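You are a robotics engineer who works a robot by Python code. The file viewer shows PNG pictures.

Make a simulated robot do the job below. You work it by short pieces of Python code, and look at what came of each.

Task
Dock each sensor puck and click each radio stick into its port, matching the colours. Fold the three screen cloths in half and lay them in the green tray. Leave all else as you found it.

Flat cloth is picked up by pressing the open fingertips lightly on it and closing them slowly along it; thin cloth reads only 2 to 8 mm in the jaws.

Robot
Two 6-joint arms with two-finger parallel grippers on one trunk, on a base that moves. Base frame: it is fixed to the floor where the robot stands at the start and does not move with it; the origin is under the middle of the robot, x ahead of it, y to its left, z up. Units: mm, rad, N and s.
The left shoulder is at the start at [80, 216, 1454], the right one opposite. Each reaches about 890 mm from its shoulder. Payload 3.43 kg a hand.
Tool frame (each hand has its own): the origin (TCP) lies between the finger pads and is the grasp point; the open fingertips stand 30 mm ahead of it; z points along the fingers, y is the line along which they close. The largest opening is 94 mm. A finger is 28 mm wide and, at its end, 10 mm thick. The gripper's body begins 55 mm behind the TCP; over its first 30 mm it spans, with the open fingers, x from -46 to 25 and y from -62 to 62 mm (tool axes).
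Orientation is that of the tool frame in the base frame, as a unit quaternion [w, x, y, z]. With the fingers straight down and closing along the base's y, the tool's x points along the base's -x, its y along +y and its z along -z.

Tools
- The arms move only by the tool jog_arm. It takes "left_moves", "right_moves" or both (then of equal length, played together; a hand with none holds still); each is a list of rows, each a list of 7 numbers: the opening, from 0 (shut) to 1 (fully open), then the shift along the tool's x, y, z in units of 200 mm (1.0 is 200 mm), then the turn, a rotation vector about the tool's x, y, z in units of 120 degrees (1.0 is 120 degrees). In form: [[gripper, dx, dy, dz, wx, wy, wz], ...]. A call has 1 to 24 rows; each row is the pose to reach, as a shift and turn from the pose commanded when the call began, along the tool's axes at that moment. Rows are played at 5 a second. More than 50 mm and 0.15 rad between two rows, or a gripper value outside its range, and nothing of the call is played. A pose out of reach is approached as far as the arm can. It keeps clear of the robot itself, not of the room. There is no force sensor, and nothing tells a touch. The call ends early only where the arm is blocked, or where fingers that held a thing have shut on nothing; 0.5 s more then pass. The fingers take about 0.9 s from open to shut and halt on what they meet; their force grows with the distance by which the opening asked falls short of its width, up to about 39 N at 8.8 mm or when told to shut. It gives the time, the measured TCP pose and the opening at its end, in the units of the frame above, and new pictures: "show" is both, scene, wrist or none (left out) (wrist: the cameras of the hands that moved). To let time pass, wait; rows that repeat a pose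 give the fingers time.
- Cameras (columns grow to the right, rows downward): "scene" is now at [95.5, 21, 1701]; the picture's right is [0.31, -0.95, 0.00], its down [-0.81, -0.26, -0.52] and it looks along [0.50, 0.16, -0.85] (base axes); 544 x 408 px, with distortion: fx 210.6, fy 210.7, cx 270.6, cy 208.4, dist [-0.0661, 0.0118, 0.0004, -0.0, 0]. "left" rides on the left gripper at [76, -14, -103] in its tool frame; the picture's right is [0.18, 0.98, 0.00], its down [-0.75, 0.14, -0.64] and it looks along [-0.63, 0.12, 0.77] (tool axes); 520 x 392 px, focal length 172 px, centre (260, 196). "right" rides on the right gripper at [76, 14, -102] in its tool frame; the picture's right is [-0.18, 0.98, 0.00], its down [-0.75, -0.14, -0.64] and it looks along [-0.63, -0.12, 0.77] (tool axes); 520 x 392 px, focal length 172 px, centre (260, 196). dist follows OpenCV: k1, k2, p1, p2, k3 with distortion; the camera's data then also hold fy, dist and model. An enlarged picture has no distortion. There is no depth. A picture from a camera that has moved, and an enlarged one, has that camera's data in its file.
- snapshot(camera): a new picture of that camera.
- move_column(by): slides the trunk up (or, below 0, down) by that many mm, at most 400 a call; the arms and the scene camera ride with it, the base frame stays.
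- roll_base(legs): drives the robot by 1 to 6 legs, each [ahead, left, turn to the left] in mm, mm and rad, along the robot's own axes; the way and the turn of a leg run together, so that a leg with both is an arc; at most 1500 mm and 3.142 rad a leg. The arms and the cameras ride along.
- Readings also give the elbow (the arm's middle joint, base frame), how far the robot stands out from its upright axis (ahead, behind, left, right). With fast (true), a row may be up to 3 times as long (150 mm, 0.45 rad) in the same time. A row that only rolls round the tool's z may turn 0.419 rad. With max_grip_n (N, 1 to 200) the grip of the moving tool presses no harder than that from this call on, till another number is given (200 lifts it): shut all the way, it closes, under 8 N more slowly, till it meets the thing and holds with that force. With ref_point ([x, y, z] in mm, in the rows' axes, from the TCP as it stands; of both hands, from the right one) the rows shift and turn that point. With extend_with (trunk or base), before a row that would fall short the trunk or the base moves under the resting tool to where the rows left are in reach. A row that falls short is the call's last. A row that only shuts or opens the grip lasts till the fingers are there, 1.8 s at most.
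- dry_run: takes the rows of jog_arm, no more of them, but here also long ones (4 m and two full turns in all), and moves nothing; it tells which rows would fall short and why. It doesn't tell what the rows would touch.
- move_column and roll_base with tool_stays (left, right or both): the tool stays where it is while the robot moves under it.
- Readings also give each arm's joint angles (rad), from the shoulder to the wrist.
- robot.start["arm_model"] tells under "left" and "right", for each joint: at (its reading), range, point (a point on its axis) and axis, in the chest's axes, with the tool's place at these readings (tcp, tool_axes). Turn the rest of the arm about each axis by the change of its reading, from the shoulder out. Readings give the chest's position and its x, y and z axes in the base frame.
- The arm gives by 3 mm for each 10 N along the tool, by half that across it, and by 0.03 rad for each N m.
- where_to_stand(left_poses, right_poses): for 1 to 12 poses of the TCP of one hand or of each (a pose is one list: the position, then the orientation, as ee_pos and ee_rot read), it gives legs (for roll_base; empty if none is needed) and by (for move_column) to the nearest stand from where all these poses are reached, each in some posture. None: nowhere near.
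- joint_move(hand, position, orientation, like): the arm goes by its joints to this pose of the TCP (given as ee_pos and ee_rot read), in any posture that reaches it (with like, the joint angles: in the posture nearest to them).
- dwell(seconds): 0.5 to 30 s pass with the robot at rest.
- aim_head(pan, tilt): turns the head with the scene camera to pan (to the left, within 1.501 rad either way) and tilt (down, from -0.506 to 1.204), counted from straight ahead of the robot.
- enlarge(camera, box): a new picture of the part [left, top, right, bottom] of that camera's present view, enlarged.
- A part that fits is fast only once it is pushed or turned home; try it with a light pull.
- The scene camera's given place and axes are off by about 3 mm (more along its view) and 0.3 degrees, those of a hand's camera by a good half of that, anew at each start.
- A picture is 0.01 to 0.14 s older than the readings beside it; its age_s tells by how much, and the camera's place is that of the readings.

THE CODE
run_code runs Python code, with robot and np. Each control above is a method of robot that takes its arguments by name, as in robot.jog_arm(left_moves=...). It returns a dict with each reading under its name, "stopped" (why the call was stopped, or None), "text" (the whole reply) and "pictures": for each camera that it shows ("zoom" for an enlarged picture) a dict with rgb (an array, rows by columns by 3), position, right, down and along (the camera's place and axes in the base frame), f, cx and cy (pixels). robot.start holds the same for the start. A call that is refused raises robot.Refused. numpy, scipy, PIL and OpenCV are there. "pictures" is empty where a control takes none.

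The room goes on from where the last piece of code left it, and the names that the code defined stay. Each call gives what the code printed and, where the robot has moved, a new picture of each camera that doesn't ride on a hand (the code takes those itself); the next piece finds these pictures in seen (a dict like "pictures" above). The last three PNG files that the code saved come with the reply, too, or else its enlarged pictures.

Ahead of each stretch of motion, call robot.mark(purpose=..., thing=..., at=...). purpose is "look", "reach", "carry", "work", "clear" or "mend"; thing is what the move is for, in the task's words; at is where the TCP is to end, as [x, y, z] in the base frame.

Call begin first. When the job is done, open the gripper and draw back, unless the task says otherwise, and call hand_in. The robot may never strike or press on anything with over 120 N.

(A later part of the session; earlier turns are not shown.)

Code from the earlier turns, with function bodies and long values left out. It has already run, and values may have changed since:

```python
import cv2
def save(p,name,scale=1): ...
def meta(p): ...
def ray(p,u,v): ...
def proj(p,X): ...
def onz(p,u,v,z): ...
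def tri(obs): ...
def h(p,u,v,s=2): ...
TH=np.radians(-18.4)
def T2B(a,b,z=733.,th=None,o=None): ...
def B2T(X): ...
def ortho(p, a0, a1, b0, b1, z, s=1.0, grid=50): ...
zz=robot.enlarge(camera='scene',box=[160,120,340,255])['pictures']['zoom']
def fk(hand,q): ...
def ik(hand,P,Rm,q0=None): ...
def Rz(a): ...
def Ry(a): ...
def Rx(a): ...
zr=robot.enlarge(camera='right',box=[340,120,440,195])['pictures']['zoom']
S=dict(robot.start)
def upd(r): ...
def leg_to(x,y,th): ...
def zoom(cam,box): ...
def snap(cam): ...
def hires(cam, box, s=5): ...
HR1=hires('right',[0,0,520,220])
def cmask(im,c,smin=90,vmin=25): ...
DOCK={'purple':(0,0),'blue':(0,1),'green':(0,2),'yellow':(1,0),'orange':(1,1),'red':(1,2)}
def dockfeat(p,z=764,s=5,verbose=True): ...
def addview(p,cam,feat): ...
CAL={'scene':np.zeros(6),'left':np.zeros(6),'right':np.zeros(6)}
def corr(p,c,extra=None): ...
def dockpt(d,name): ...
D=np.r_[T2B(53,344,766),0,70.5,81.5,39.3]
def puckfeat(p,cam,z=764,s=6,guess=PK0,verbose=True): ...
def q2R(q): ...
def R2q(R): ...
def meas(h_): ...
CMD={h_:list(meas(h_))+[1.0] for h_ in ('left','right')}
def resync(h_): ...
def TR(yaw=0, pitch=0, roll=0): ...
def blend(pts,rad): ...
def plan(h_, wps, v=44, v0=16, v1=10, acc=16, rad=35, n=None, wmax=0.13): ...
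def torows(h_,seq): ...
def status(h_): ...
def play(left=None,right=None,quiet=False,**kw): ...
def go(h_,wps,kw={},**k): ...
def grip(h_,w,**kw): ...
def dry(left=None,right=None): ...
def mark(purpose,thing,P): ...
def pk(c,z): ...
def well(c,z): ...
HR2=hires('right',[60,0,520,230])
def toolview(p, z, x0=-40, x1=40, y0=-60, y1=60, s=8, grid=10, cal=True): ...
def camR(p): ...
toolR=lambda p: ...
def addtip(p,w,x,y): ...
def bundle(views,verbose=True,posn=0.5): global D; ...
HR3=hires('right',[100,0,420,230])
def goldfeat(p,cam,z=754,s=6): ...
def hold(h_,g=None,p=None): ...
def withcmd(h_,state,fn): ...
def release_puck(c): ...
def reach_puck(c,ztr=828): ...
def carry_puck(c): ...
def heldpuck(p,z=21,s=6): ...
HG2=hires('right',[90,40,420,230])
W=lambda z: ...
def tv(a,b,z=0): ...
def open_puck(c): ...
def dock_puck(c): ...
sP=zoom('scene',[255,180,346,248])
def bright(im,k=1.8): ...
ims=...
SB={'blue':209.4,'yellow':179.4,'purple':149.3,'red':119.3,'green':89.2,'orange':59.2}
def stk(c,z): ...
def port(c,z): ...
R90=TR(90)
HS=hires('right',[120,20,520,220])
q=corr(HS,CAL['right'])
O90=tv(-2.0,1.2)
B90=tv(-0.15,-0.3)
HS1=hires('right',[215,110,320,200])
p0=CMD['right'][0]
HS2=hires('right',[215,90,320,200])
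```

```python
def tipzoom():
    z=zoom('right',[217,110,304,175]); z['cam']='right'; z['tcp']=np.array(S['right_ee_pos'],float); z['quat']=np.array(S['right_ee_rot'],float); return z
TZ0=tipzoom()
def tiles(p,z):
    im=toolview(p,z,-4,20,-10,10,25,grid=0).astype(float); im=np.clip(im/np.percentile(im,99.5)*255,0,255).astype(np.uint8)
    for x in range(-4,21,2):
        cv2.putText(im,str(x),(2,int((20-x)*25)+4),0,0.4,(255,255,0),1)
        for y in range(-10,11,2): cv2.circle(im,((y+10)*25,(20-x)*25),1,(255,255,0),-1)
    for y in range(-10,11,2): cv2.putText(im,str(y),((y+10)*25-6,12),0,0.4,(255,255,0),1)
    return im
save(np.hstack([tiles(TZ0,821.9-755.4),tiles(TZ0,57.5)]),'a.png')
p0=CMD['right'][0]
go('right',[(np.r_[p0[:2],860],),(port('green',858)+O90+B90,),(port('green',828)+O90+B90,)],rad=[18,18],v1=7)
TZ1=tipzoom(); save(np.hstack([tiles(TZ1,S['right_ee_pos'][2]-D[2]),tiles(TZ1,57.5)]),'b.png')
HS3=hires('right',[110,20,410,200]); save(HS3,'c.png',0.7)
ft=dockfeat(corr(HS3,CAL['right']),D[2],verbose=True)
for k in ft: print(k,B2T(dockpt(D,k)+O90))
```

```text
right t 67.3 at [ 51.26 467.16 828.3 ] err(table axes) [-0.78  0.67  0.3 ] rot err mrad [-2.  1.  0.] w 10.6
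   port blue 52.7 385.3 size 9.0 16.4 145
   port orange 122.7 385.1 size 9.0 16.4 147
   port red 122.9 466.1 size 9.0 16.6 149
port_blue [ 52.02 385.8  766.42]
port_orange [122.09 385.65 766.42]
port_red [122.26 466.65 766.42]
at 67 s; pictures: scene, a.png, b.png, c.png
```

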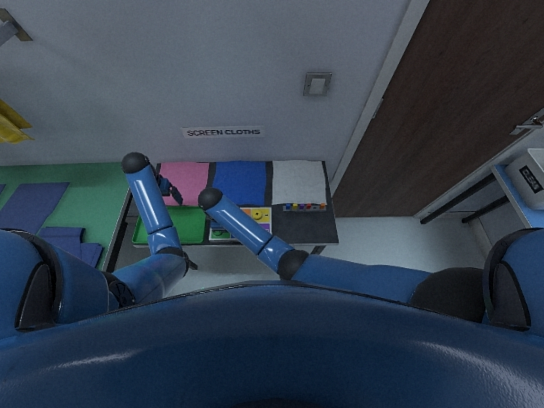

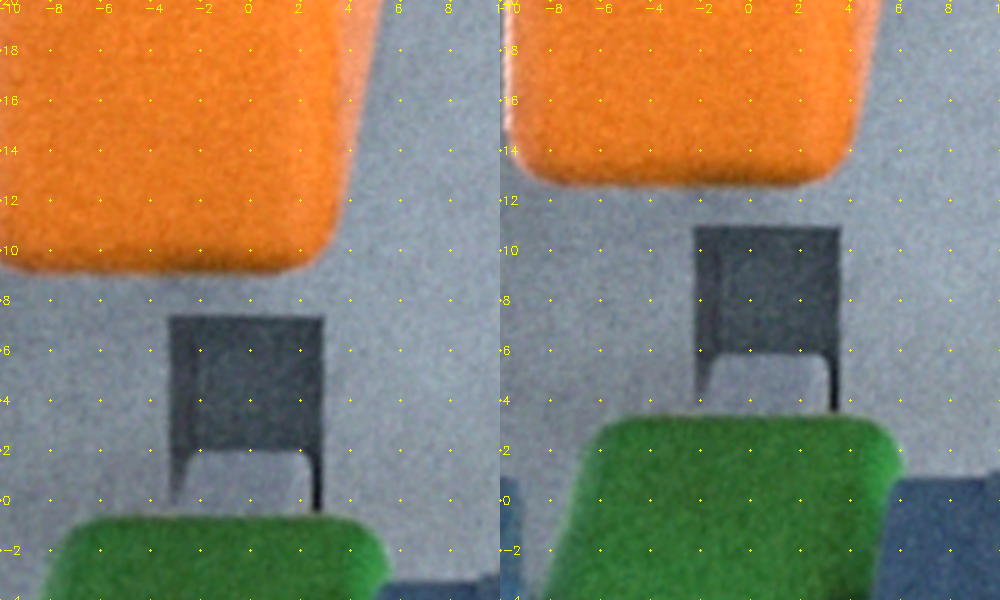

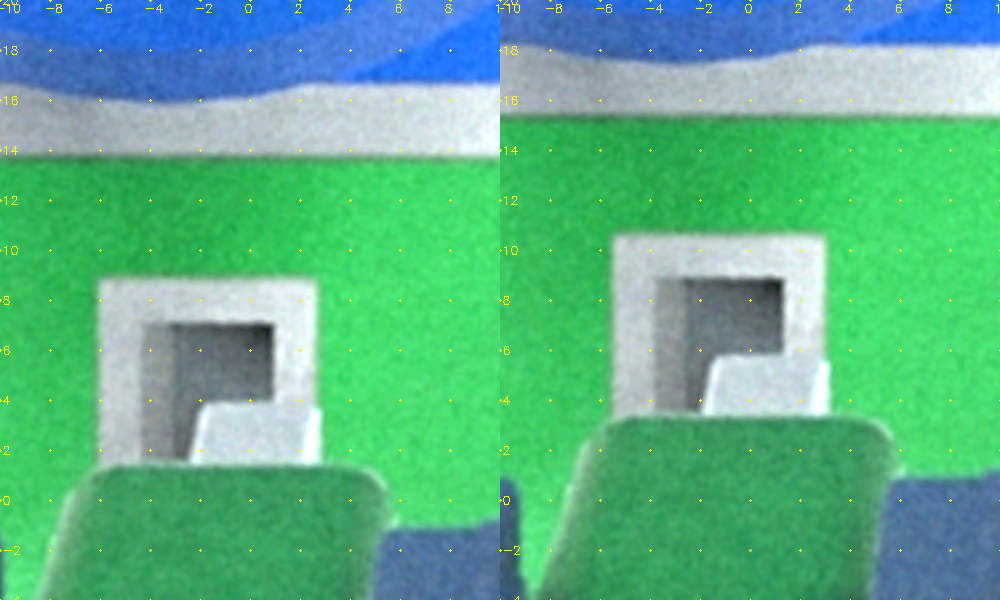

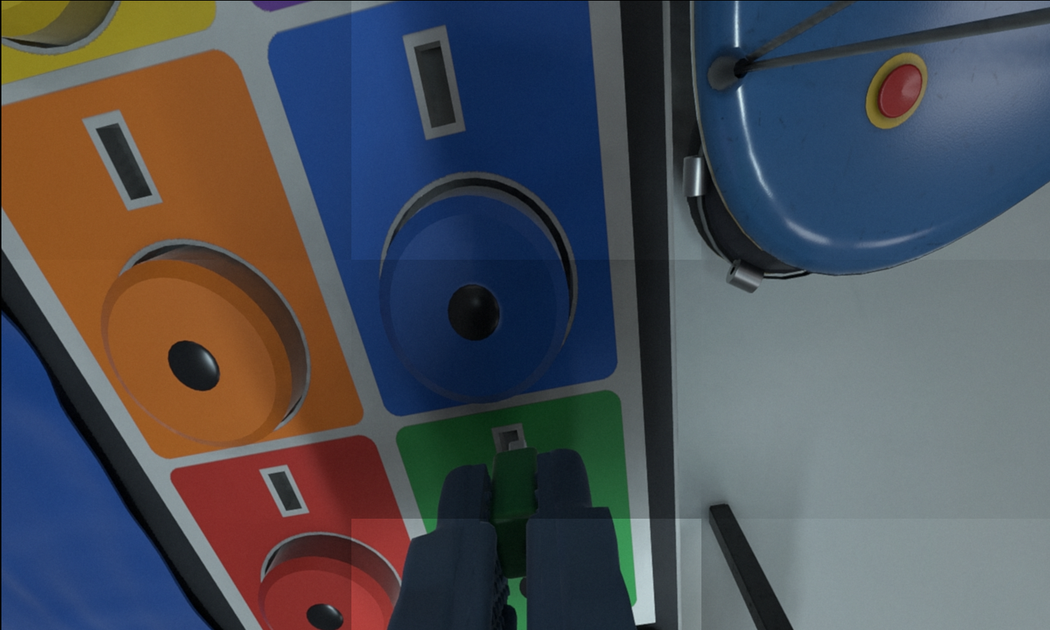

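```python
def nudge(h_,da,db,z=None,**kw):
    p=CMD[h_][0]+tv(da,db)
    if z is not None: p[2]=z
    return play(**{h_:[(p,CMD[h_][1],CMD[h_][2])]},**kw)
nudge('right',2.4,-0.6,825)
TZ1=tipzoom(); save(np.hstack([tiles(TZ1,S['right_ee_pos'][2]-D[2]),tiles(TZ1,57.5)]),'b.png')
```

```text
right t 67.8 at [ 54.2  465.61 825.  ] err(table axes) [-0.24 -0.28  0.  ] rot err mrad [-2.  1.  0.] w 10.6
at 68 s; pictures: scene, b.png
```

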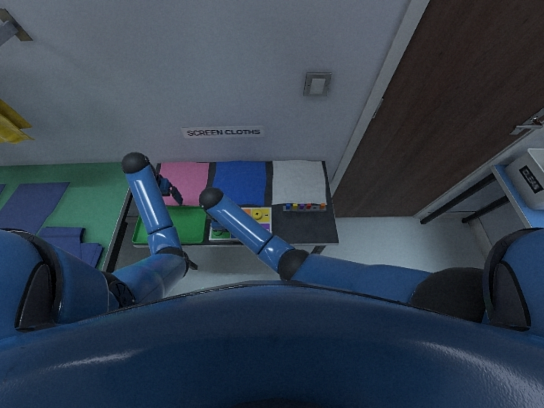

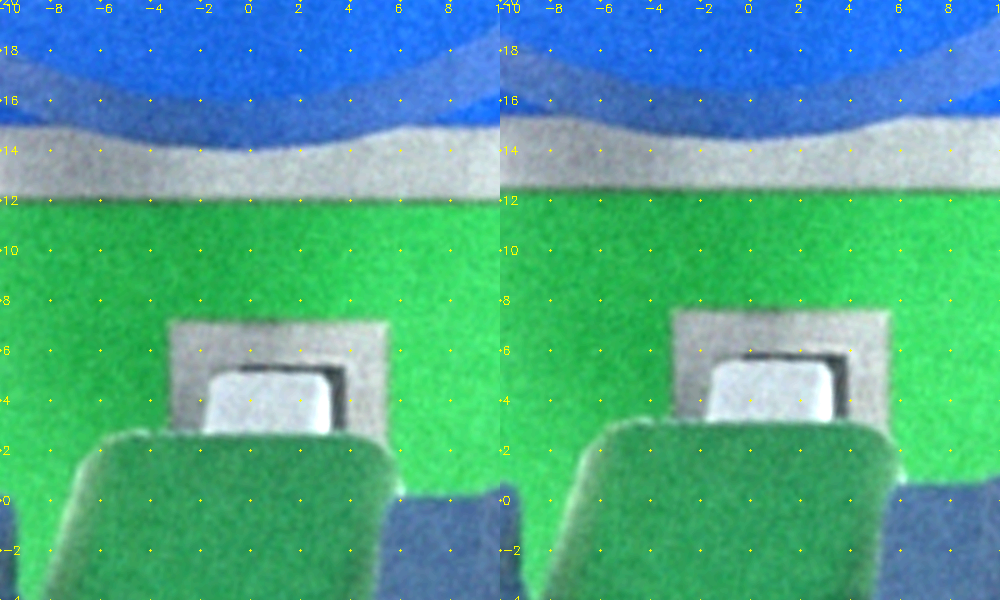

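```python
mark('work','green radio stick',port('green',812))
p=CMD['right'][0]+tv(-0.15,0.5); Rr=CMD['right'][1]
play(right=[(np.r_[p[:2],z],Rr,0.) for z in (824.3,822.5,820.5)])
TZ1=tipzoom(); save(tiles(TZ1,S['right_ee_pos'][2]-D[2]),'b.png')
```

```text
right t 68.6 at [ 54.08 466.94 821.6 ] err(table axes) [-0.22  0.55  1.1 ] rot err mrad [-2.  1.  0.] w 10.6
at 69 s; pictures: scene, b.png
```

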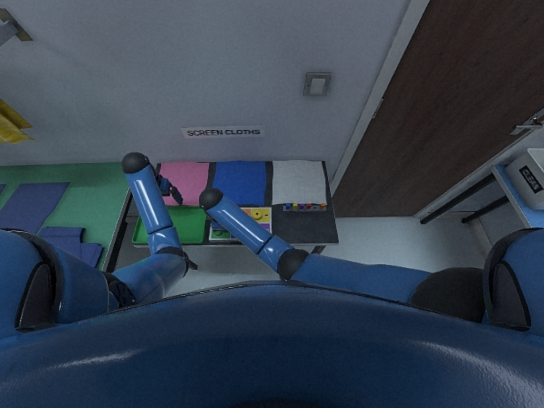

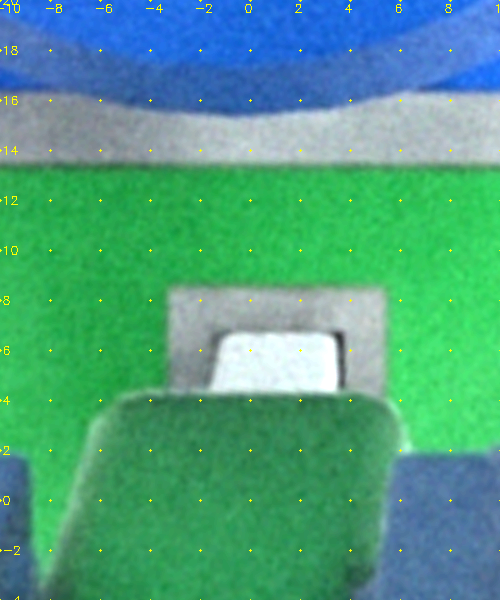

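```python
p=CMD['right'][0]+tv(0,-0.2)
play(right=[(np.r_[p[:2],z],Rr,0.) for z in (818,815,812)])
TZ1=tipzoom(); save(tiles(TZ1,S['right_ee_pos'][2]-D[2]),'b.png')
```

```text
right t 69.4 at [ 54.08 466.94 817.7 ] err(table axes) [-0.22  0.75  5.7 ] rot err mrad [-2.  1.  0.] w 10.6
at 69 s; pictures: scene, b.png
```

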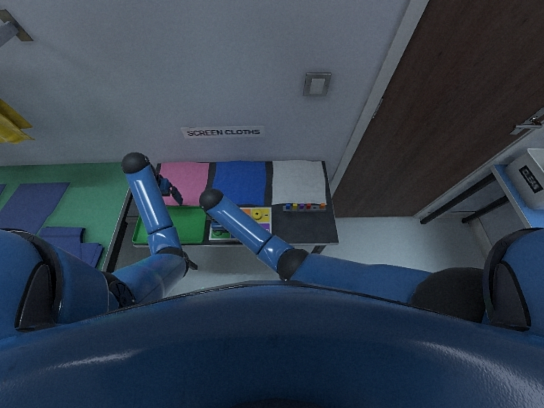

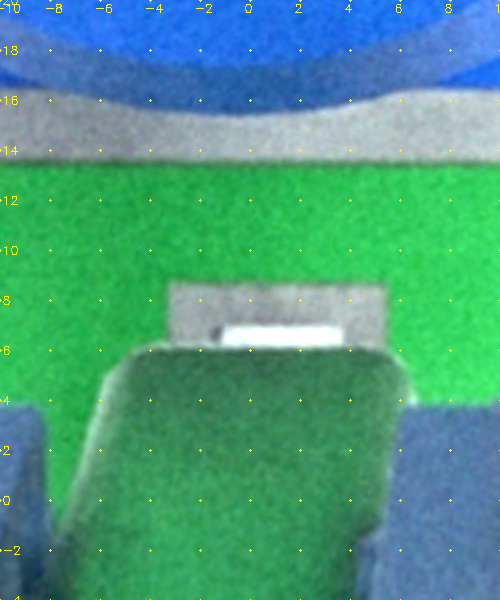

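```python
for zs_ in ((809,806),(803,800)):
    play(right=[(np.r_[p[:2],z],Rr,0.) for z in zs_])
    if S['right_ee_pos'][2]<813.5: break
TZ1=tipzoom(); save(tiles(TZ1,S['right_ee_pos'][2]-D[2]),'b.png')
```

```text
right t 70.0 at [ 54.01 466.81 816.4 ] err(table axes) [-0.28  0.62 10.4 ] rot err mrad [0. 0. 0.] w 10.6
right t 70.7 at [ 54.08 466.94 811.8 ] err(table axes) [-0.22  0.75 11.8 ] rot err mrad [ 0. -3.  0.] w 10.6
at 71 s; pictures: scene, b.png
```

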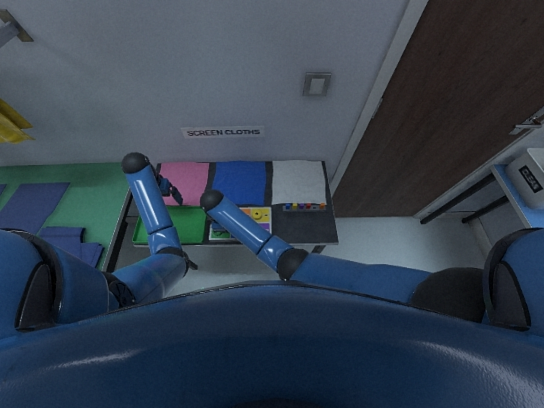

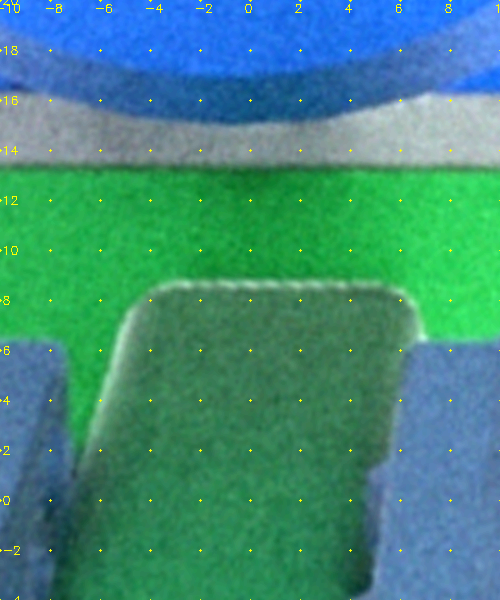

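```python
play(right=[(np.r_[p[:2],z],Rr,0.) for z in (809,814.5)])
TZ1=tipzoom(); save(tiles(TZ1,S['right_ee_pos'][2]-D[2]),'b.png')
```

```text
right t 71.4 at [ 54.2  466.88 811.8 ] err(table axes) [-0.09  0.68 -2.7 ] rot err mrad [1. 2. 0.] w 10.6
at 71 s; pictures: scene, b.png
```

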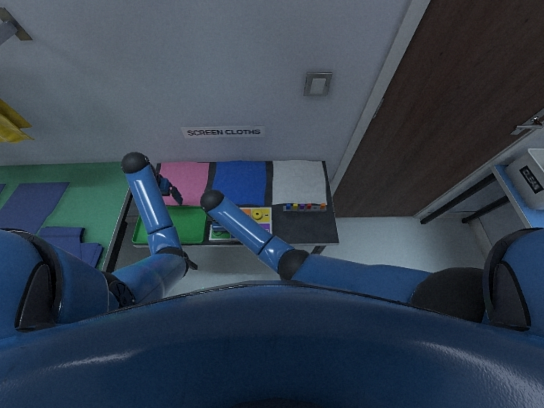

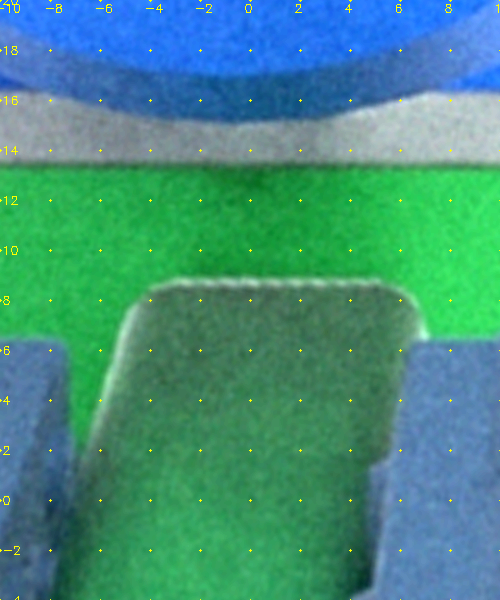

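```python
def fetch_stick(prev,c,oa=0.3,ob=0.3):
    mark('clear',prev+' radio stick',port(prev,842))
    p=CMD['right'][0].copy(); p[2]=812.3
    play(right=[hold('right',p=p),hold('right',g=27/94,p=p)],quiet=True)
    mark('reach',c+' radio stick',stk(c,801.3))
    G=stk(c,801.3)+O90+tv(-0.1,-0.1)
    go('right',[(np.r_[p[:2],846],),(np.r_[G[:2],840],),(G,)],rad=[14,18],v1=7)
    grip('right',0)
    assert 8<S['right_gripper_width']<13
    mark('carry',c+' radio stick',port(c,812))
    Pt=port(c,826)+tv(oa,ob)
    go('right',[(np.r_[G[:2],862],),(np.r_[Pt[:2],858],),(Pt,)],rad=[14,16],v0=12,v1=6)
    print('port',B2T(port(c,D[2])))
    return lookport()
def lookport():
    z=tipzoom(); save(np.hstack([tiles(z,S['right_ee_pos'][2]-D[2]),tiles(z,57.5)]),'b.png'); return z
TZ=fetch_stick('green','red',0.2,0.3)
```

```text
right t 75.2 at [158.38 120.13 800.8 ] err(table axes) [-0.52 -0.27 -0.5 ] rot err mrad [-0.  3.  0.] w 26.6
right t 76.0 at [159.2 120.2 801.5] err(table axes) [ 0.3 -0.2  0.2] rot err mrad [1. 2. 0.] w 10.6
right t 78.9 at [124.06 465.66 826.1 ] err(table axes) [-0.41 -0.08  0.1 ] rot err mrad [1. 2. 0.] w 10.6
port [124.26 465.45 766.42]
at 79 s; pictures: scene, b.png
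```

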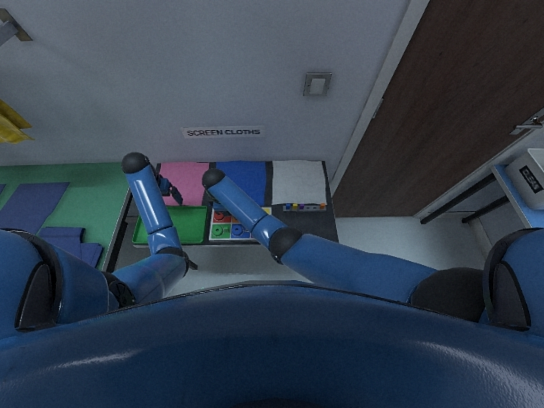

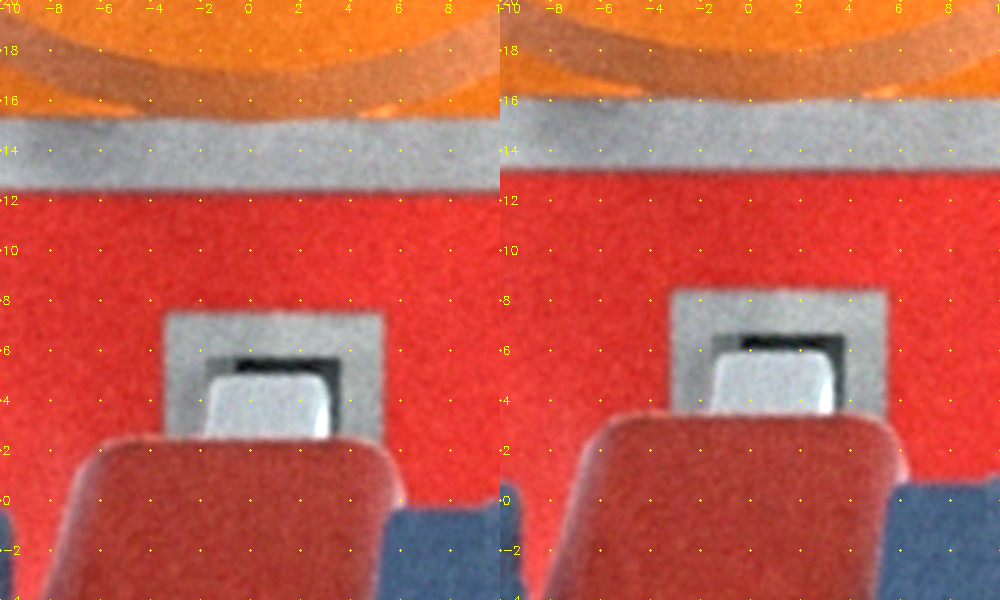

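```python
def insert(c,da,db):
    mark('work',c+' radio stick',port(c,812))
    p=CMD['right'][0]+tv(da,db); Rr=CMD['right'][1]; row=lambda z:(np.r_[p[:2],z],Rr,0.)
    play(right=[row(z) for z in (824.6,822,819)])
    if S['right_ee_pos'][2]>822.0: print('NOT ENTERED'); return False
    play(right=[row(z) for z in (813,807,803,800)])
    if S['right_ee_pos'][2]>813.5: play(right=[row(z) for z in (798,796)])
    if S['right_ee_pos'][2]>813.5: print('NO CLICK'); return False
    z0=S['right_ee_pos'][2]
    play(right=[row(z) for z in (809,z0+2.7)])
    ok=S['right_ee_pos'][2]<z0+0.8; print('holds',ok); return ok
ok=insert('red',0,0.4); z=tipzoom(); save(tiles(z,S['right_ee_pos'][2]-D[2]),'a.png')
if ok: TZ=fetch_stick('red','blue',0.3,0.5)
```

```text
right t 79.8 at [124.15 466.64 821.5 ] err(table axes) [-0.31  0.5   2.5 ] rot err mrad [-0.  3.  0.] w 10.6
right t 80.9 at [124.09 466.52 812.4 ] err(table axes) [-0.38  0.37 12.4 ] rot err mrad [3. 0. 0.] w 10.6
right t 81.5 at [124.28 466.58 812.4 ] err(table axes) [-0.19  0.44 -2.7 ] rot err mrad [2. 3. 0.] w 10.6
holds True
right t 84.9 at [158.37 210.76 801.1 ] err(table axes) [-0.53  0.26 -0.2 ] rot err mrad [-1.  6.  0.] w 26.6
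right t 86.1 at [159.38 210.89 801.  ] err(table axes) [ 0.48  0.39 -0.3 ] rot err mrad [3. 0. 0.] w 10.6
right t 88.5 at [ 53.49 384.75 825.8 ] err(table axes) [-0.84 -0.35 -0.2 ] rot err mrad [-0.  3.  0.] w 10.6
port [ 54.02 384.6  766.42]
at 89 s; pictures: scene, a.png, b.png
```

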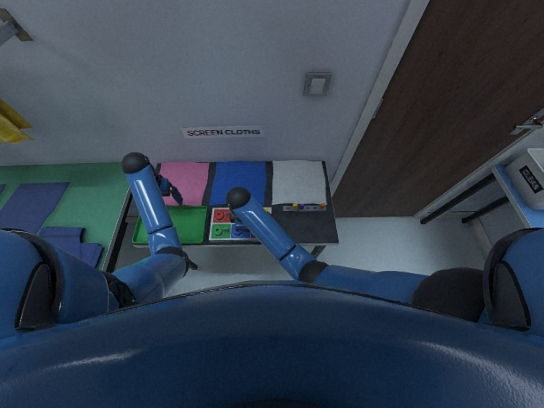

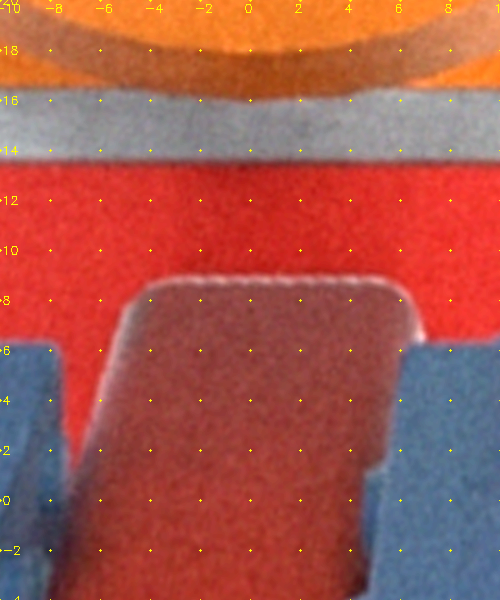

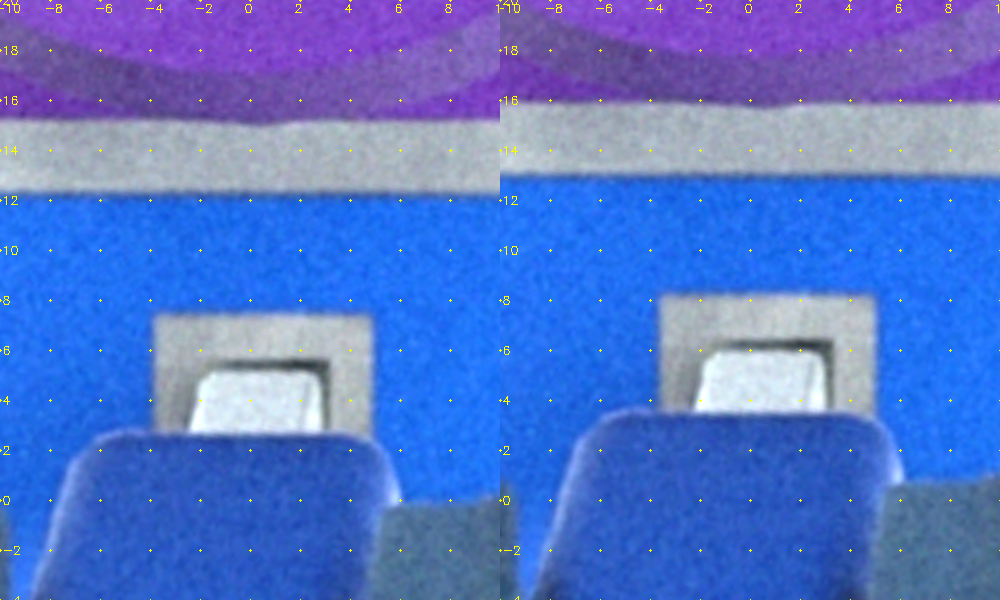

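```python
ok=insert('blue',0,0.35); z=tipzoom(); save(tiles(z,S['right_ee_pos'][2]-D[2]),'a.png')
if ok: TZ=fetch_stick('blue','orange',0.2,0.7)
```

```text
right t 89.5 at [ 53.87 386.14 820.4 ] err(table axes) [-0.45  0.7   1.4 ] rot err mrad [4. 2. 0.] w 10.6
right t 90.6 at [ 53.8  386.33 811.3 ] err(table axes) [-0.52  0.89 11.3 ] rot err mrad [0. 0. 0.] w 10.6
right t 91.3 at [ 54.06 386.21 811.4 ] err(table axes) [-0.27  0.76 -2.6 ] rot err mrad [2. 3. 0.] w 10.6
holds True
right t 95.0 at [158.44  60.71 801.  ] err(table axes) [-0.46  0.41 -0.3 ] rot err mrad [4. 5. 0.] w 26.6
right t 96.3 at [159.04  60.81 801.1 ] err(table axes) [ 0.14  0.51 -0.2 ] rot err mrad [4. 2. 0.] w 10.6
right t 99.1 at [122.87 385.91 826.4 ] err(table axes) [-1.43  0.76  0.4 ] rot err mrad [4. 2. 0.] w 10.6
port [124.09 384.45 766.42]
at 99 s; pictures: scene, a.png, b.png
```

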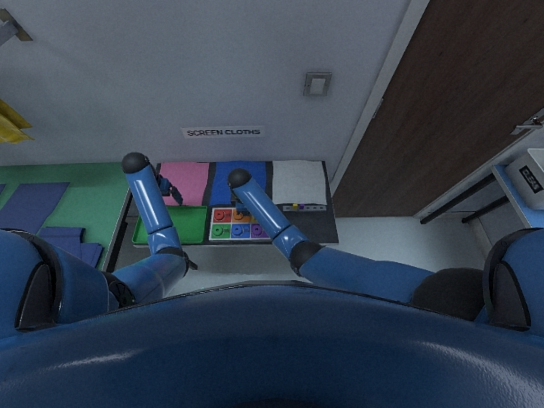

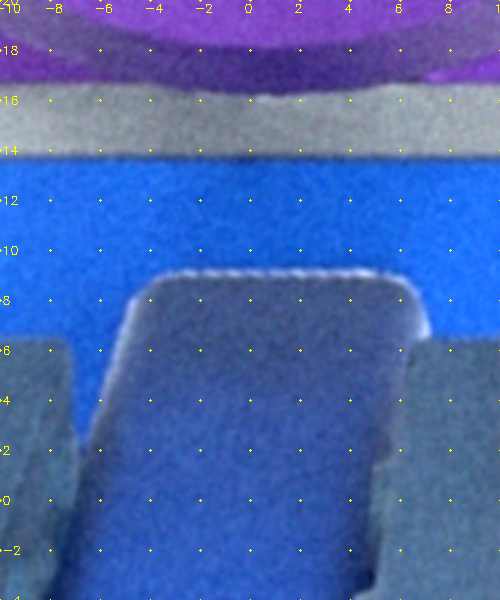

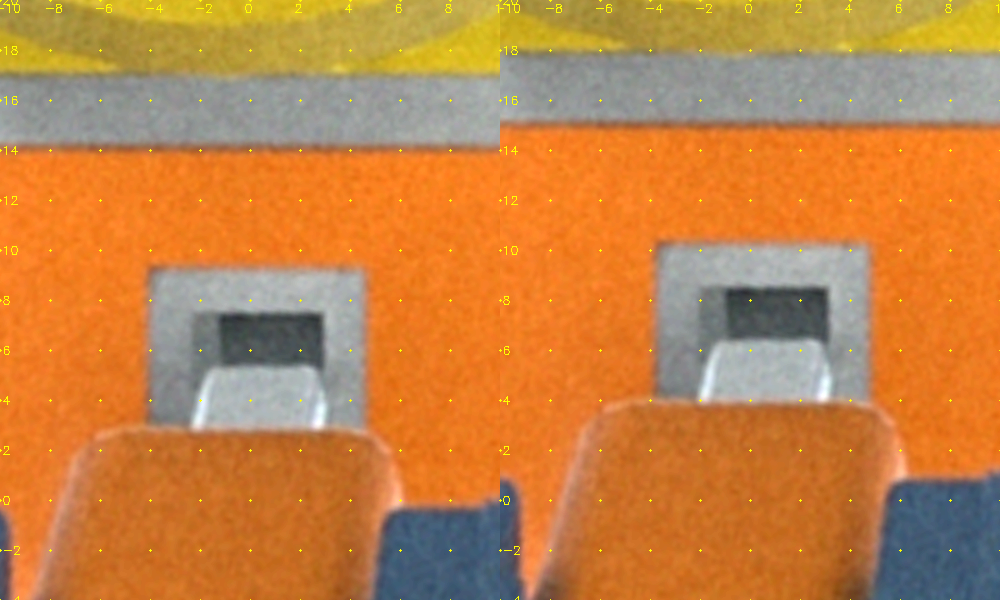

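```python
ok=insert('orange',0.1,-0.3); z=tipzoom(); save(tiles(z,S['right_ee_pos'][2]-D[2]),'a.png')
if ok: TZ=fetch_stick('orange','purple',0.4,0.5)
```

```text
right t 100.1 at [123.79 386.01 820.7 ] err(table axes) [-0.61  1.16  1.7 ] rot err mrad [6. 1. 2.] w 10.6
right t 101.0 at [123.72 386.2  811.4 ] err(table axes) [-0.67  1.35 11.4 ] rot err mrad [ 3. -2.  0.] w 10.6
right t 101.6 at [123.85 386.13 811.4 ] err(table axes) [-0.55  1.28 -2.7 ] rot err mrad [6. 1. 0.] w 10.6
holds True
right t 105.2 at [158.21 150.43 801.1 ] err(table axes) [-0.69  0.03 -0.2 ] rot err mrad [0. 0. 2.] w 26.6
right t 105.9 at [159.09 151.57 802.  ] err(table axes) [0.19 1.17 0.7 ] rot err mrad [ 0. -3.  0.] w 10.6
right t 108.2 at [ 52.87 304.56 826.3 ] err(table axes) [-1.38  0.45  0.3 ] rot err mrad [0. 0. 0.] w 10.6
port [ 53.85 303.6  766.42]
at 108 s; pictures: scene, a.png, b.png
```

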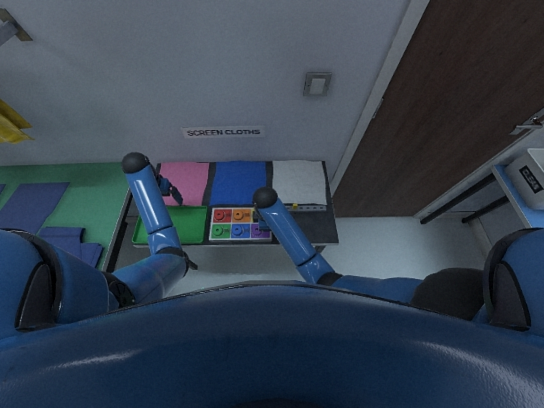

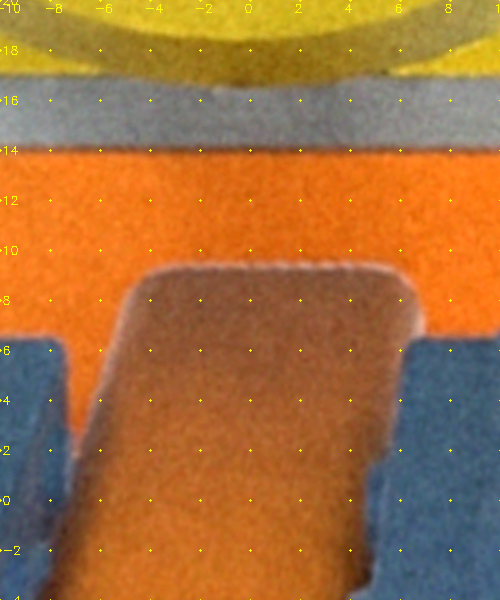

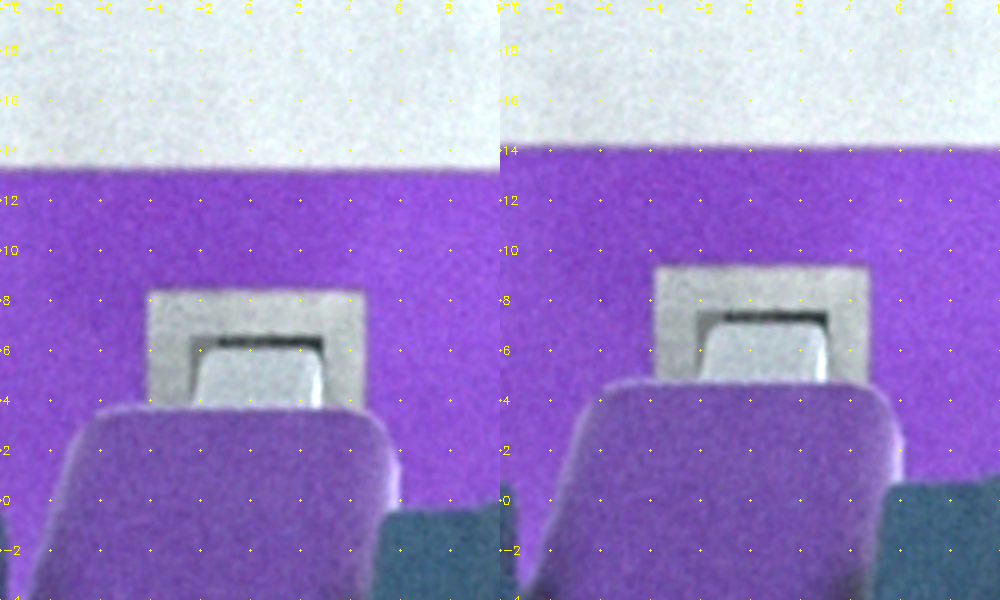

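```python
def insert(c,da,db,zg=801.1):
    mark('work',c+' radio stick',port(c,812)); e=zg-801.1
    p=CMD['right'][0]+tv(da,db); Rr=CMD['right'][1]; row=lambda z:(np.r_[p[:2],z],Rr,0.)
    play(right=[row(z+e) for z in (824.6,822,819)])
    if S['right_ee_pos'][2]>822.0+e: print('NOT ENTERED'); return False
    play(right=[row(z+e) for z in (813,807,803,800)])
    if S['right_ee_pos'][2]>813.5+e: play(right=[row(z+e) for z in (798,796)])
    if S['right_ee_pos'][2]>813.5+e: print('NO CLICK'); return False
    z0=S['right_ee_pos'][2]
    play(right=[row(z) for z in (809,z0+2.7)])
    ok=S['right_ee_pos'][2]<z0+0.8; print('holds',ok); return ok
ok=insert('purple',-0.2,0.3,802.0); z=tipzoom(); save(tiles(z,S['right_ee_pos'][2]-D[2]),'a.png')
if ok: TZ=fetch_stick('purple','yellow',0.4,0.5)
```

```text
right t 109.1 at [ 53.41 305.79 821.3 ] err(table axes) [-0.64  1.39  1.4 ] rot err mrad [ 2. -1.  2.] w 10.6
right t 110.0 at [ 53.47 305.92 812.2 ] err(table axes) [-0.58  1.51 11.3 ] rot err mrad [ 1. -6.  0.] w 10.6
right t 110.7 at [ 53.63 305.76 812.2 ] err(table axes) [-0.42  1.35 -2.7 ] rot err mrad [ 3. -2.  2.] w 10.6
holds True
right t 113.8 at [158.07 180.94 801.6 ] err(table axes) [-0.83  0.44  0.3 ] rot err mrad [ 3. -2.  2.] w 27.0
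right t 114.8 at [159.08 181.07 801.6 ] err(table axes) [0.18 0.57 0.3 ] rot err mrad [ 4. -5.  0.] w 10.6
right t 116.9 at [123.36 304.61 826.1 ] err(table axes) [-0.97  0.65  0.1 ] rot err mrad [3. 0. 0.] w 10.6
port [123.92 303.46 766.42]
at 117 s; pictures: scene, a.png, b.png
```

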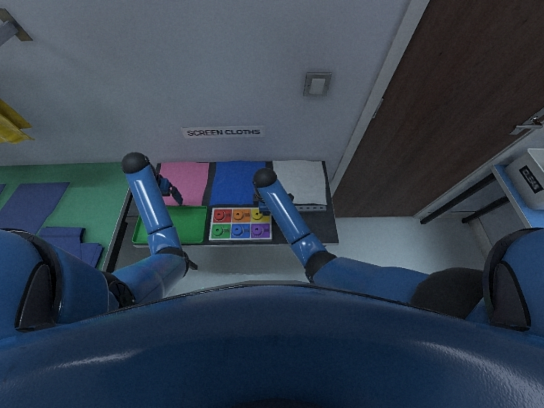

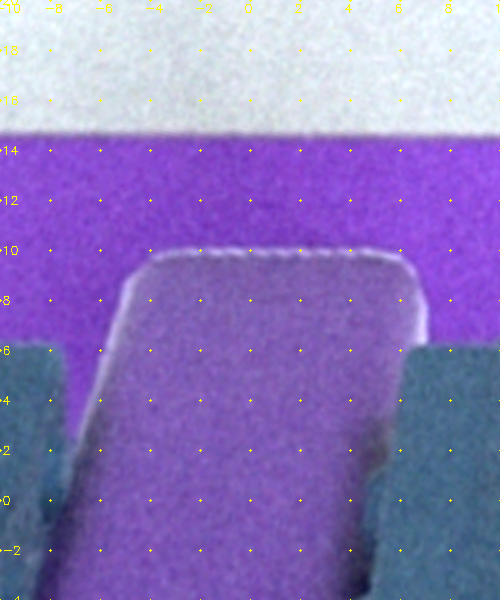

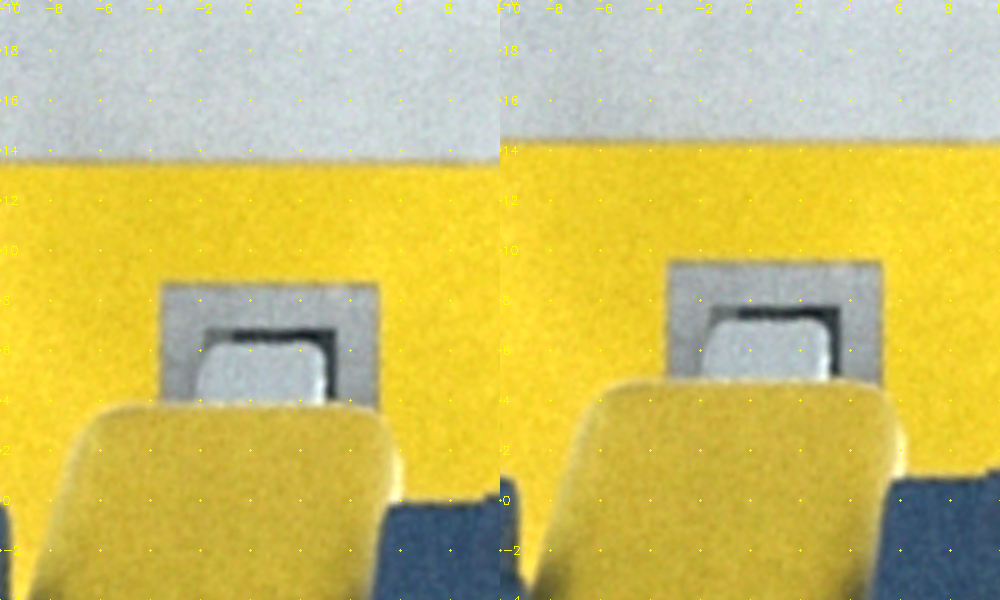

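```python
ok=insert('yellow',-0.4,0.3,801.6); z=tipzoom(); save(tiles(z,S['right_ee_pos'][2]-D[2]),'a.png')
sC=zoom('scene',[120,145,340,260]); 
sC1=zoom('scene',[125,150,235,250]); sC2=zoom('scene',[190,150,290,225]); sC3=zoom('scene',[250,150,341,218])
save(bright(ortho(corr(sC,CAL['scene']),-20,480,-30,930,743,1.2),1.4),'b.png')
HL2=hires('left',[100,0,520,260],4); save(HL2,'c.png',0.65)
```

```text
right t 117.7 at [123.29 305.43 821.3 ] err(table axes) [-0.63  1.17  1.8 ] rot err mrad [ 2. -1.  0.] w 10.6
right t 118.6 at [123.39 305.46 812.3 ] err(table axes) [-0.54  1.21 11.8 ] rot err mrad [ 4. -5.  0.] w 10.6
right t 119.3 at [123.61 305.43 812.3 ] err(table axes) [-0.31  1.17 -2.7 ] rot err mrad [ 3. -2.  0.] w 10.6
holds True
at 119 s; pictures: scene, a.png, b.png, c.png
```

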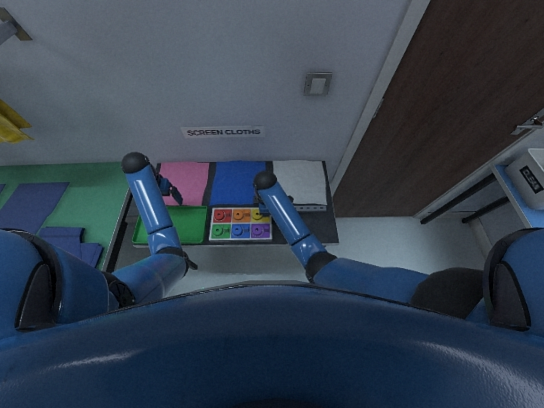

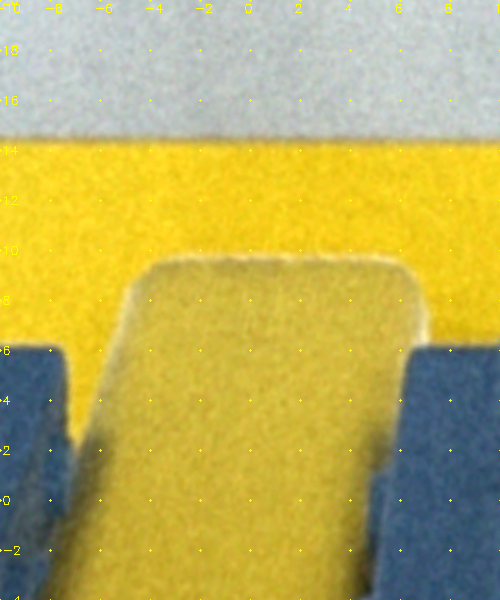

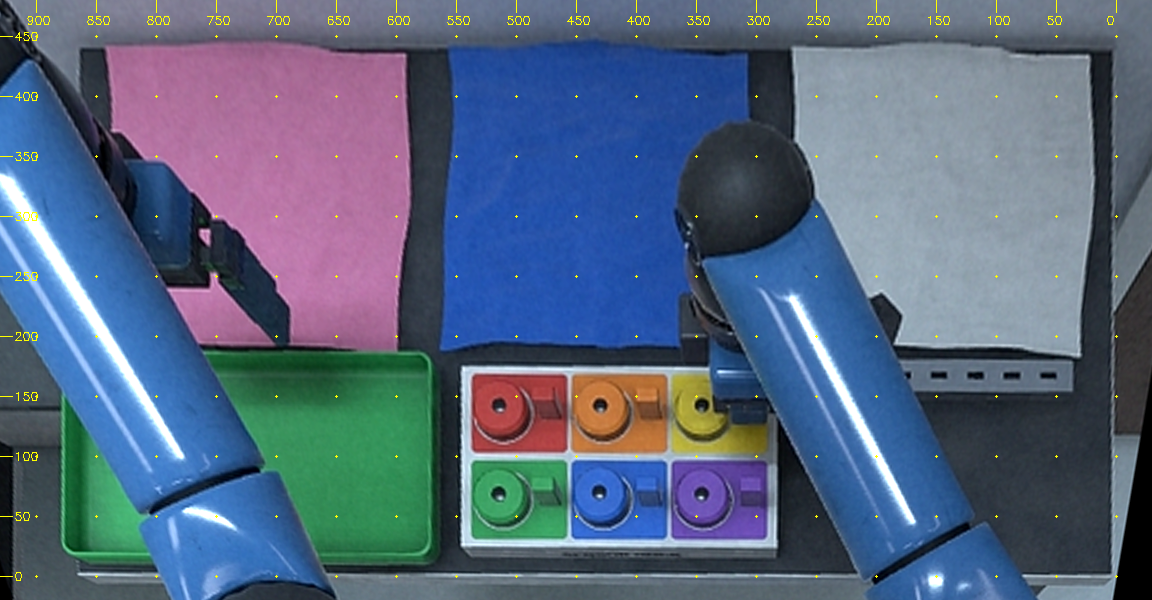

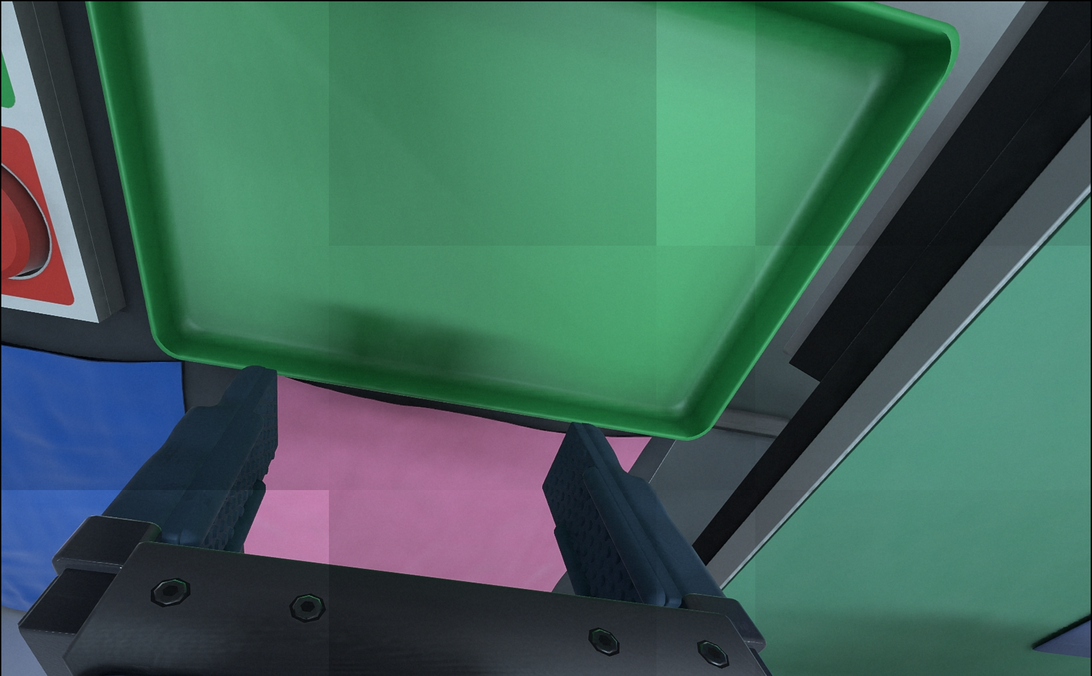

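```python
ims=[bright(ortho(corr(p,CAL[c]),-10,200,540,890,762,2.2,grid=20),1.4) for p,c in ((HL2,'left'),(sC1,'scene'))]
save(np.vstack(ims),'a.png')
save(bright(ortho(corr(HG2,CAL['right']),-10,200,540,890,762,2.2,grid=20),1.4),'b.png')
print(B2T(corr(HL2,CAL['left'])['position']),B2T(corr(sC1,CAL['scene'])['position']))
save(bright(ortho(corr(zz,CAL['scene']),170,460,0,880,742,1.35,grid=20),1.4),'c.png')
# base outline
q=corr(HR3,CAL['right'])
for u,v in ((150,95),(230,95),(330,68),(440,25),(150,105),(497,15)):
    print([B2T(onz(q,u/0.6,v/0.6,z)).round(0) for z in (80,200,300)])
```

```text
[ 68.86 677.63 989.15] [-260.55  293.24 1579.51]
[array([-146.,   66.,   80.]), array([-128.,  119.,  200.]), array([-113.,  164.,  300.])]
[array([-129.,  159.,   80.]), array([-113.,  199.,  200.]), array([-101.,  232.,  300.])]
[array([-128.,  283.,   80.]), array([-113.,  305.,  200.]), array([-100.,  324.,  300.])]
[array([-138.,  415.,   80.]), array([-121.,  418.,  200.]), array([-107.,  421.,  300.])]
[array([-138.,   61.,   80.]), array([-122.,  115.,  200.]), array([-108.,  160.,  300.])]
[array([-133.,  478.,   80.]), array([-117.,  473.,  200.]), array([-104.,  468.,  300.])]
at 119 s; pictures: a.png, b.png, c.png
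```

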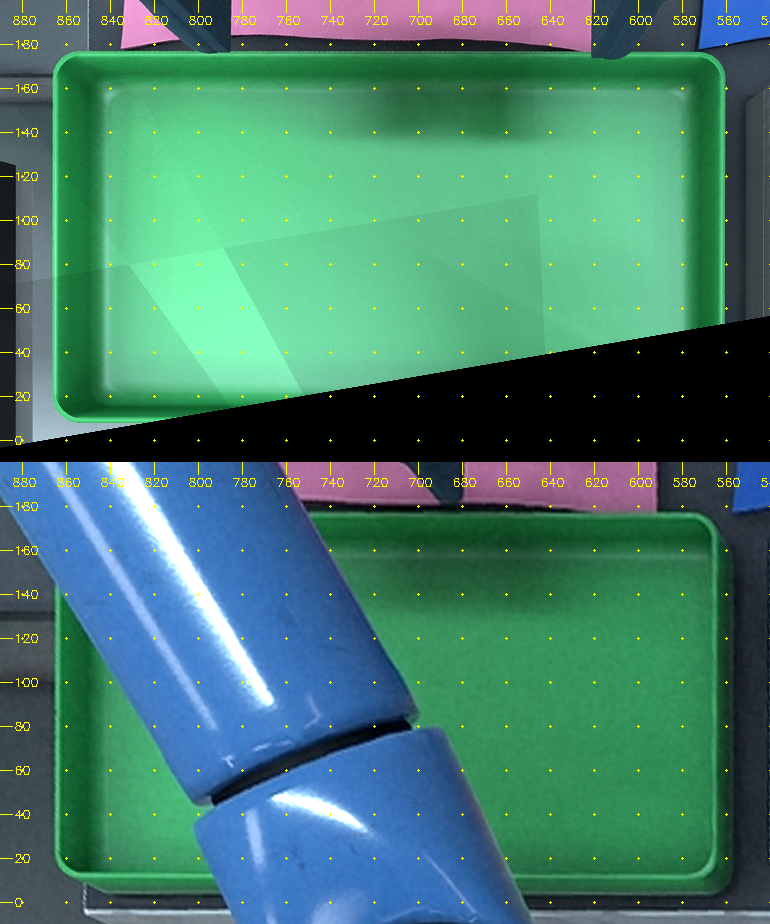

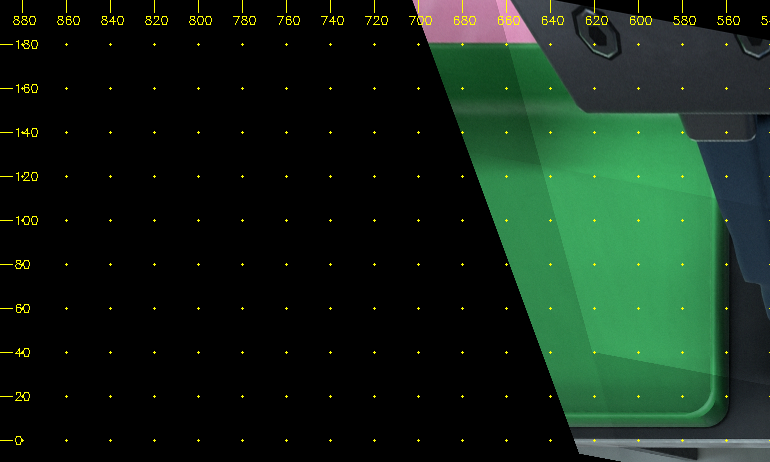

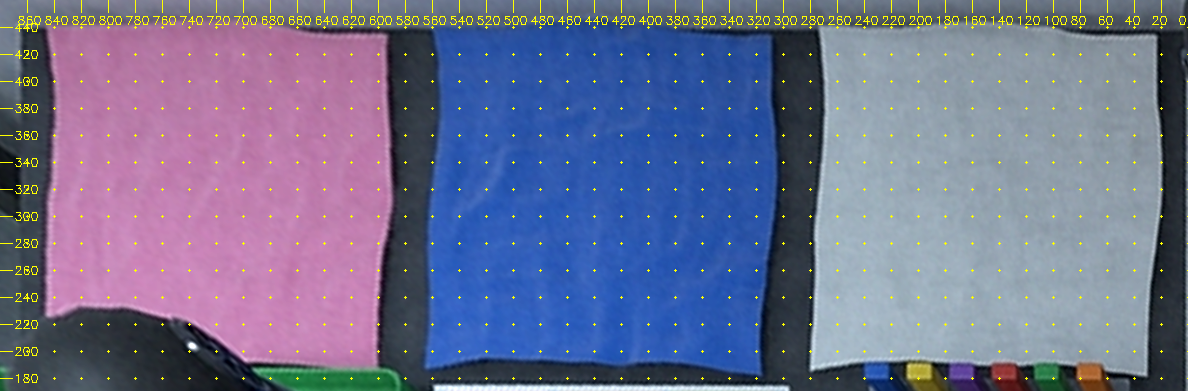

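```python
YW={'left':-90,'right':90}
def tipP(h_,a,b,ztip,pitch=0):
    R=TR(YW[h_],pitch); return T2B(a,b,ztip)-R[:,2]*30,R
def test(h_,a0,b0,zs,poses):
    out=[]; q=None
    for (a,b,zt,pt) in poses:
        P,R=tipP(h_,a,b,zt,pt); Pc=Rz(-TH)@(P-T2B(a0,b0,zs)); Rc=Rz(-TH)@R
        if q is None:
            q=np.array([0,0.5,0,1.2,0,-1.7,-np.radians(YW[h_])])
        q,e=ik(h_,Pc,Rc,q); el=fk(h_,q)[2][3]
        print('   ',h_[0],(a,b,zt,pt),q.round(2),'err',round(e,1),'elbow',el.round(0))
for a0,zs in ((-290,1290),):
    print('white',a0,zs)
    for h_,s_ in (('left',90),('right',-90)):
        test(h_,a0,260,zs,[(315,148+s_,740,0),(315,148+s_,800,0),(315,148+s_,890,20)])
    for b0 in (540,):
        print('b0',b0)
        for h_,s_ in (('left',90),('right',-90)):
            test(h_,a0,b0,zs,[(315,434+s_,740,0),(315,434+s_,890,20),(315,718+s_,740,0),(315,718+s_,890,20),(190,712+s_,865,25),(100,712+s_,820,30),(35,712+s_,765,30),(-10,712+s_,840,30)])
```

```text
white -290 1290
    l (315, 238, 740, 0) [-0.51  1.05  0.    0.03  2.86  1.14  2.21] err 53.7 elbow [ 369.   53. -149.]
    l (315, 238, 800, 0) [-0.52  1.14  0.    0.03  2.86  1.3   2.18] err 65.1 elbow [ 379.   46. -119.]
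    l (315, 238, 890, 20) [-0.53  1.26  0.    0.03  2.86  1.38  2.21] err 107.9 elbow [387.  35. -75.]
    r (315, 58, 740, 0) [-0.03  0.5   0.    1.14  0.   -1.64 -1.54] err 0.0 elbow [ 286. -210. -300.]
    r (315, 58, 800, 0) [-0.03  0.51  0.    1.31  0.   -1.82 -1.54] err 0.0 elbow [ 288. -210. -298.]
    r (315, 58, 890, 20) [-0.03  0.36  0.    1.81 -0.01 -1.82 -1.54] err 0.0 elbow [ 241. -211. -326.]
b0 540
    l (315, 524, 740, 0) [-0.5   1.05  0.    0.03  2.86  1.14  2.2 ] err 54.3 elbow [ 371.   55. -149.]
    l (315, 524, 890, 20) [-0.52  1.26  0.    0.03  2.86  1.38  2.21] err 109.9 elbow [389.  38. -75.]
    l (315, 808, 740, 0) [0.   1.02 0.   0.03 2.86 1.22 1.68] err 71.4 elbow [ 408.  217. -157.]
    l (315, 808, 890, 20) [-0.    1.24  0.    0.03  2.86  1.45  1.68] err 156.7 elbow [434. 215. -82.]
    l (190, 802, 865, 25) [-0.01  1.12  0.    0.03  2.86  1.56  1.71] err 242.7 elbow [ 422.  212. -125.]
    l (100, 802, 820, 30) [-0.01  0.95  0.    0.03  2.86  1.49  1.77] err 294.1 elbow [ 395.  211. -182.]
    l (35, 802, 765, 30) [-0.02  0.77  0.    0.03  2.86  1.34  1.82] err 304.2 elbow [ 358.  210. -234.]
    l (-10, 802, 840, 30) [-0.01  0.83  0.    0.03  2.86  1.64  1.78] err 363.1 elbow [ 373.  213. -216.]
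    r (315, 344, 740, 0) [-0.04  0.5   0.    1.14  0.   -1.64 -1.53] err 0.0 elbow [ 286. -208. -300.]
    r (315, 344, 890, 20) [-0.04  0.36  0.    1.81 -0.02 -1.82 -1.53] err 0.0 elbow [ 241. -209. -326.]
    r (315, 628, 740, 0) [-0.52  0.96  0.    0.27  0.   -1.24 -1.05] err 0.0 elbow [ 356.  -56. -176.]
    r (315, 628, 890, 20) [-0.6   0.6   0.    1.4  -0.2  -1.71 -1.03] err 0.0 elbow [ 274.  -83. -278.]
    r (190, 622, 865, 25) [-0.78  0.26  0.    1.83 -0.31 -1.77 -0.9 ] err 0.0 elbow [ 172. -124. -340.]
    r (100, 622, 820, 30) [-1.    0.03  0.    1.95 -0.44 -1.67 -0.69] err 0.0 elbow [ 106. -174. -361.]
    r (35, 622, 765, 30) [-1.17 -0.08  0.    1.9  -0.48 -1.59 -0.47] err 0.0 elbow [  82. -209. -364.]
    r (-10, 622, 840, 30) [-1.3  -0.07  0.    2.13 -0.53 -1.87 -0.48] err 0.0 elbow [  83. -205. -364.]
at 119 s; pictures: none, as the robot has not moved
```

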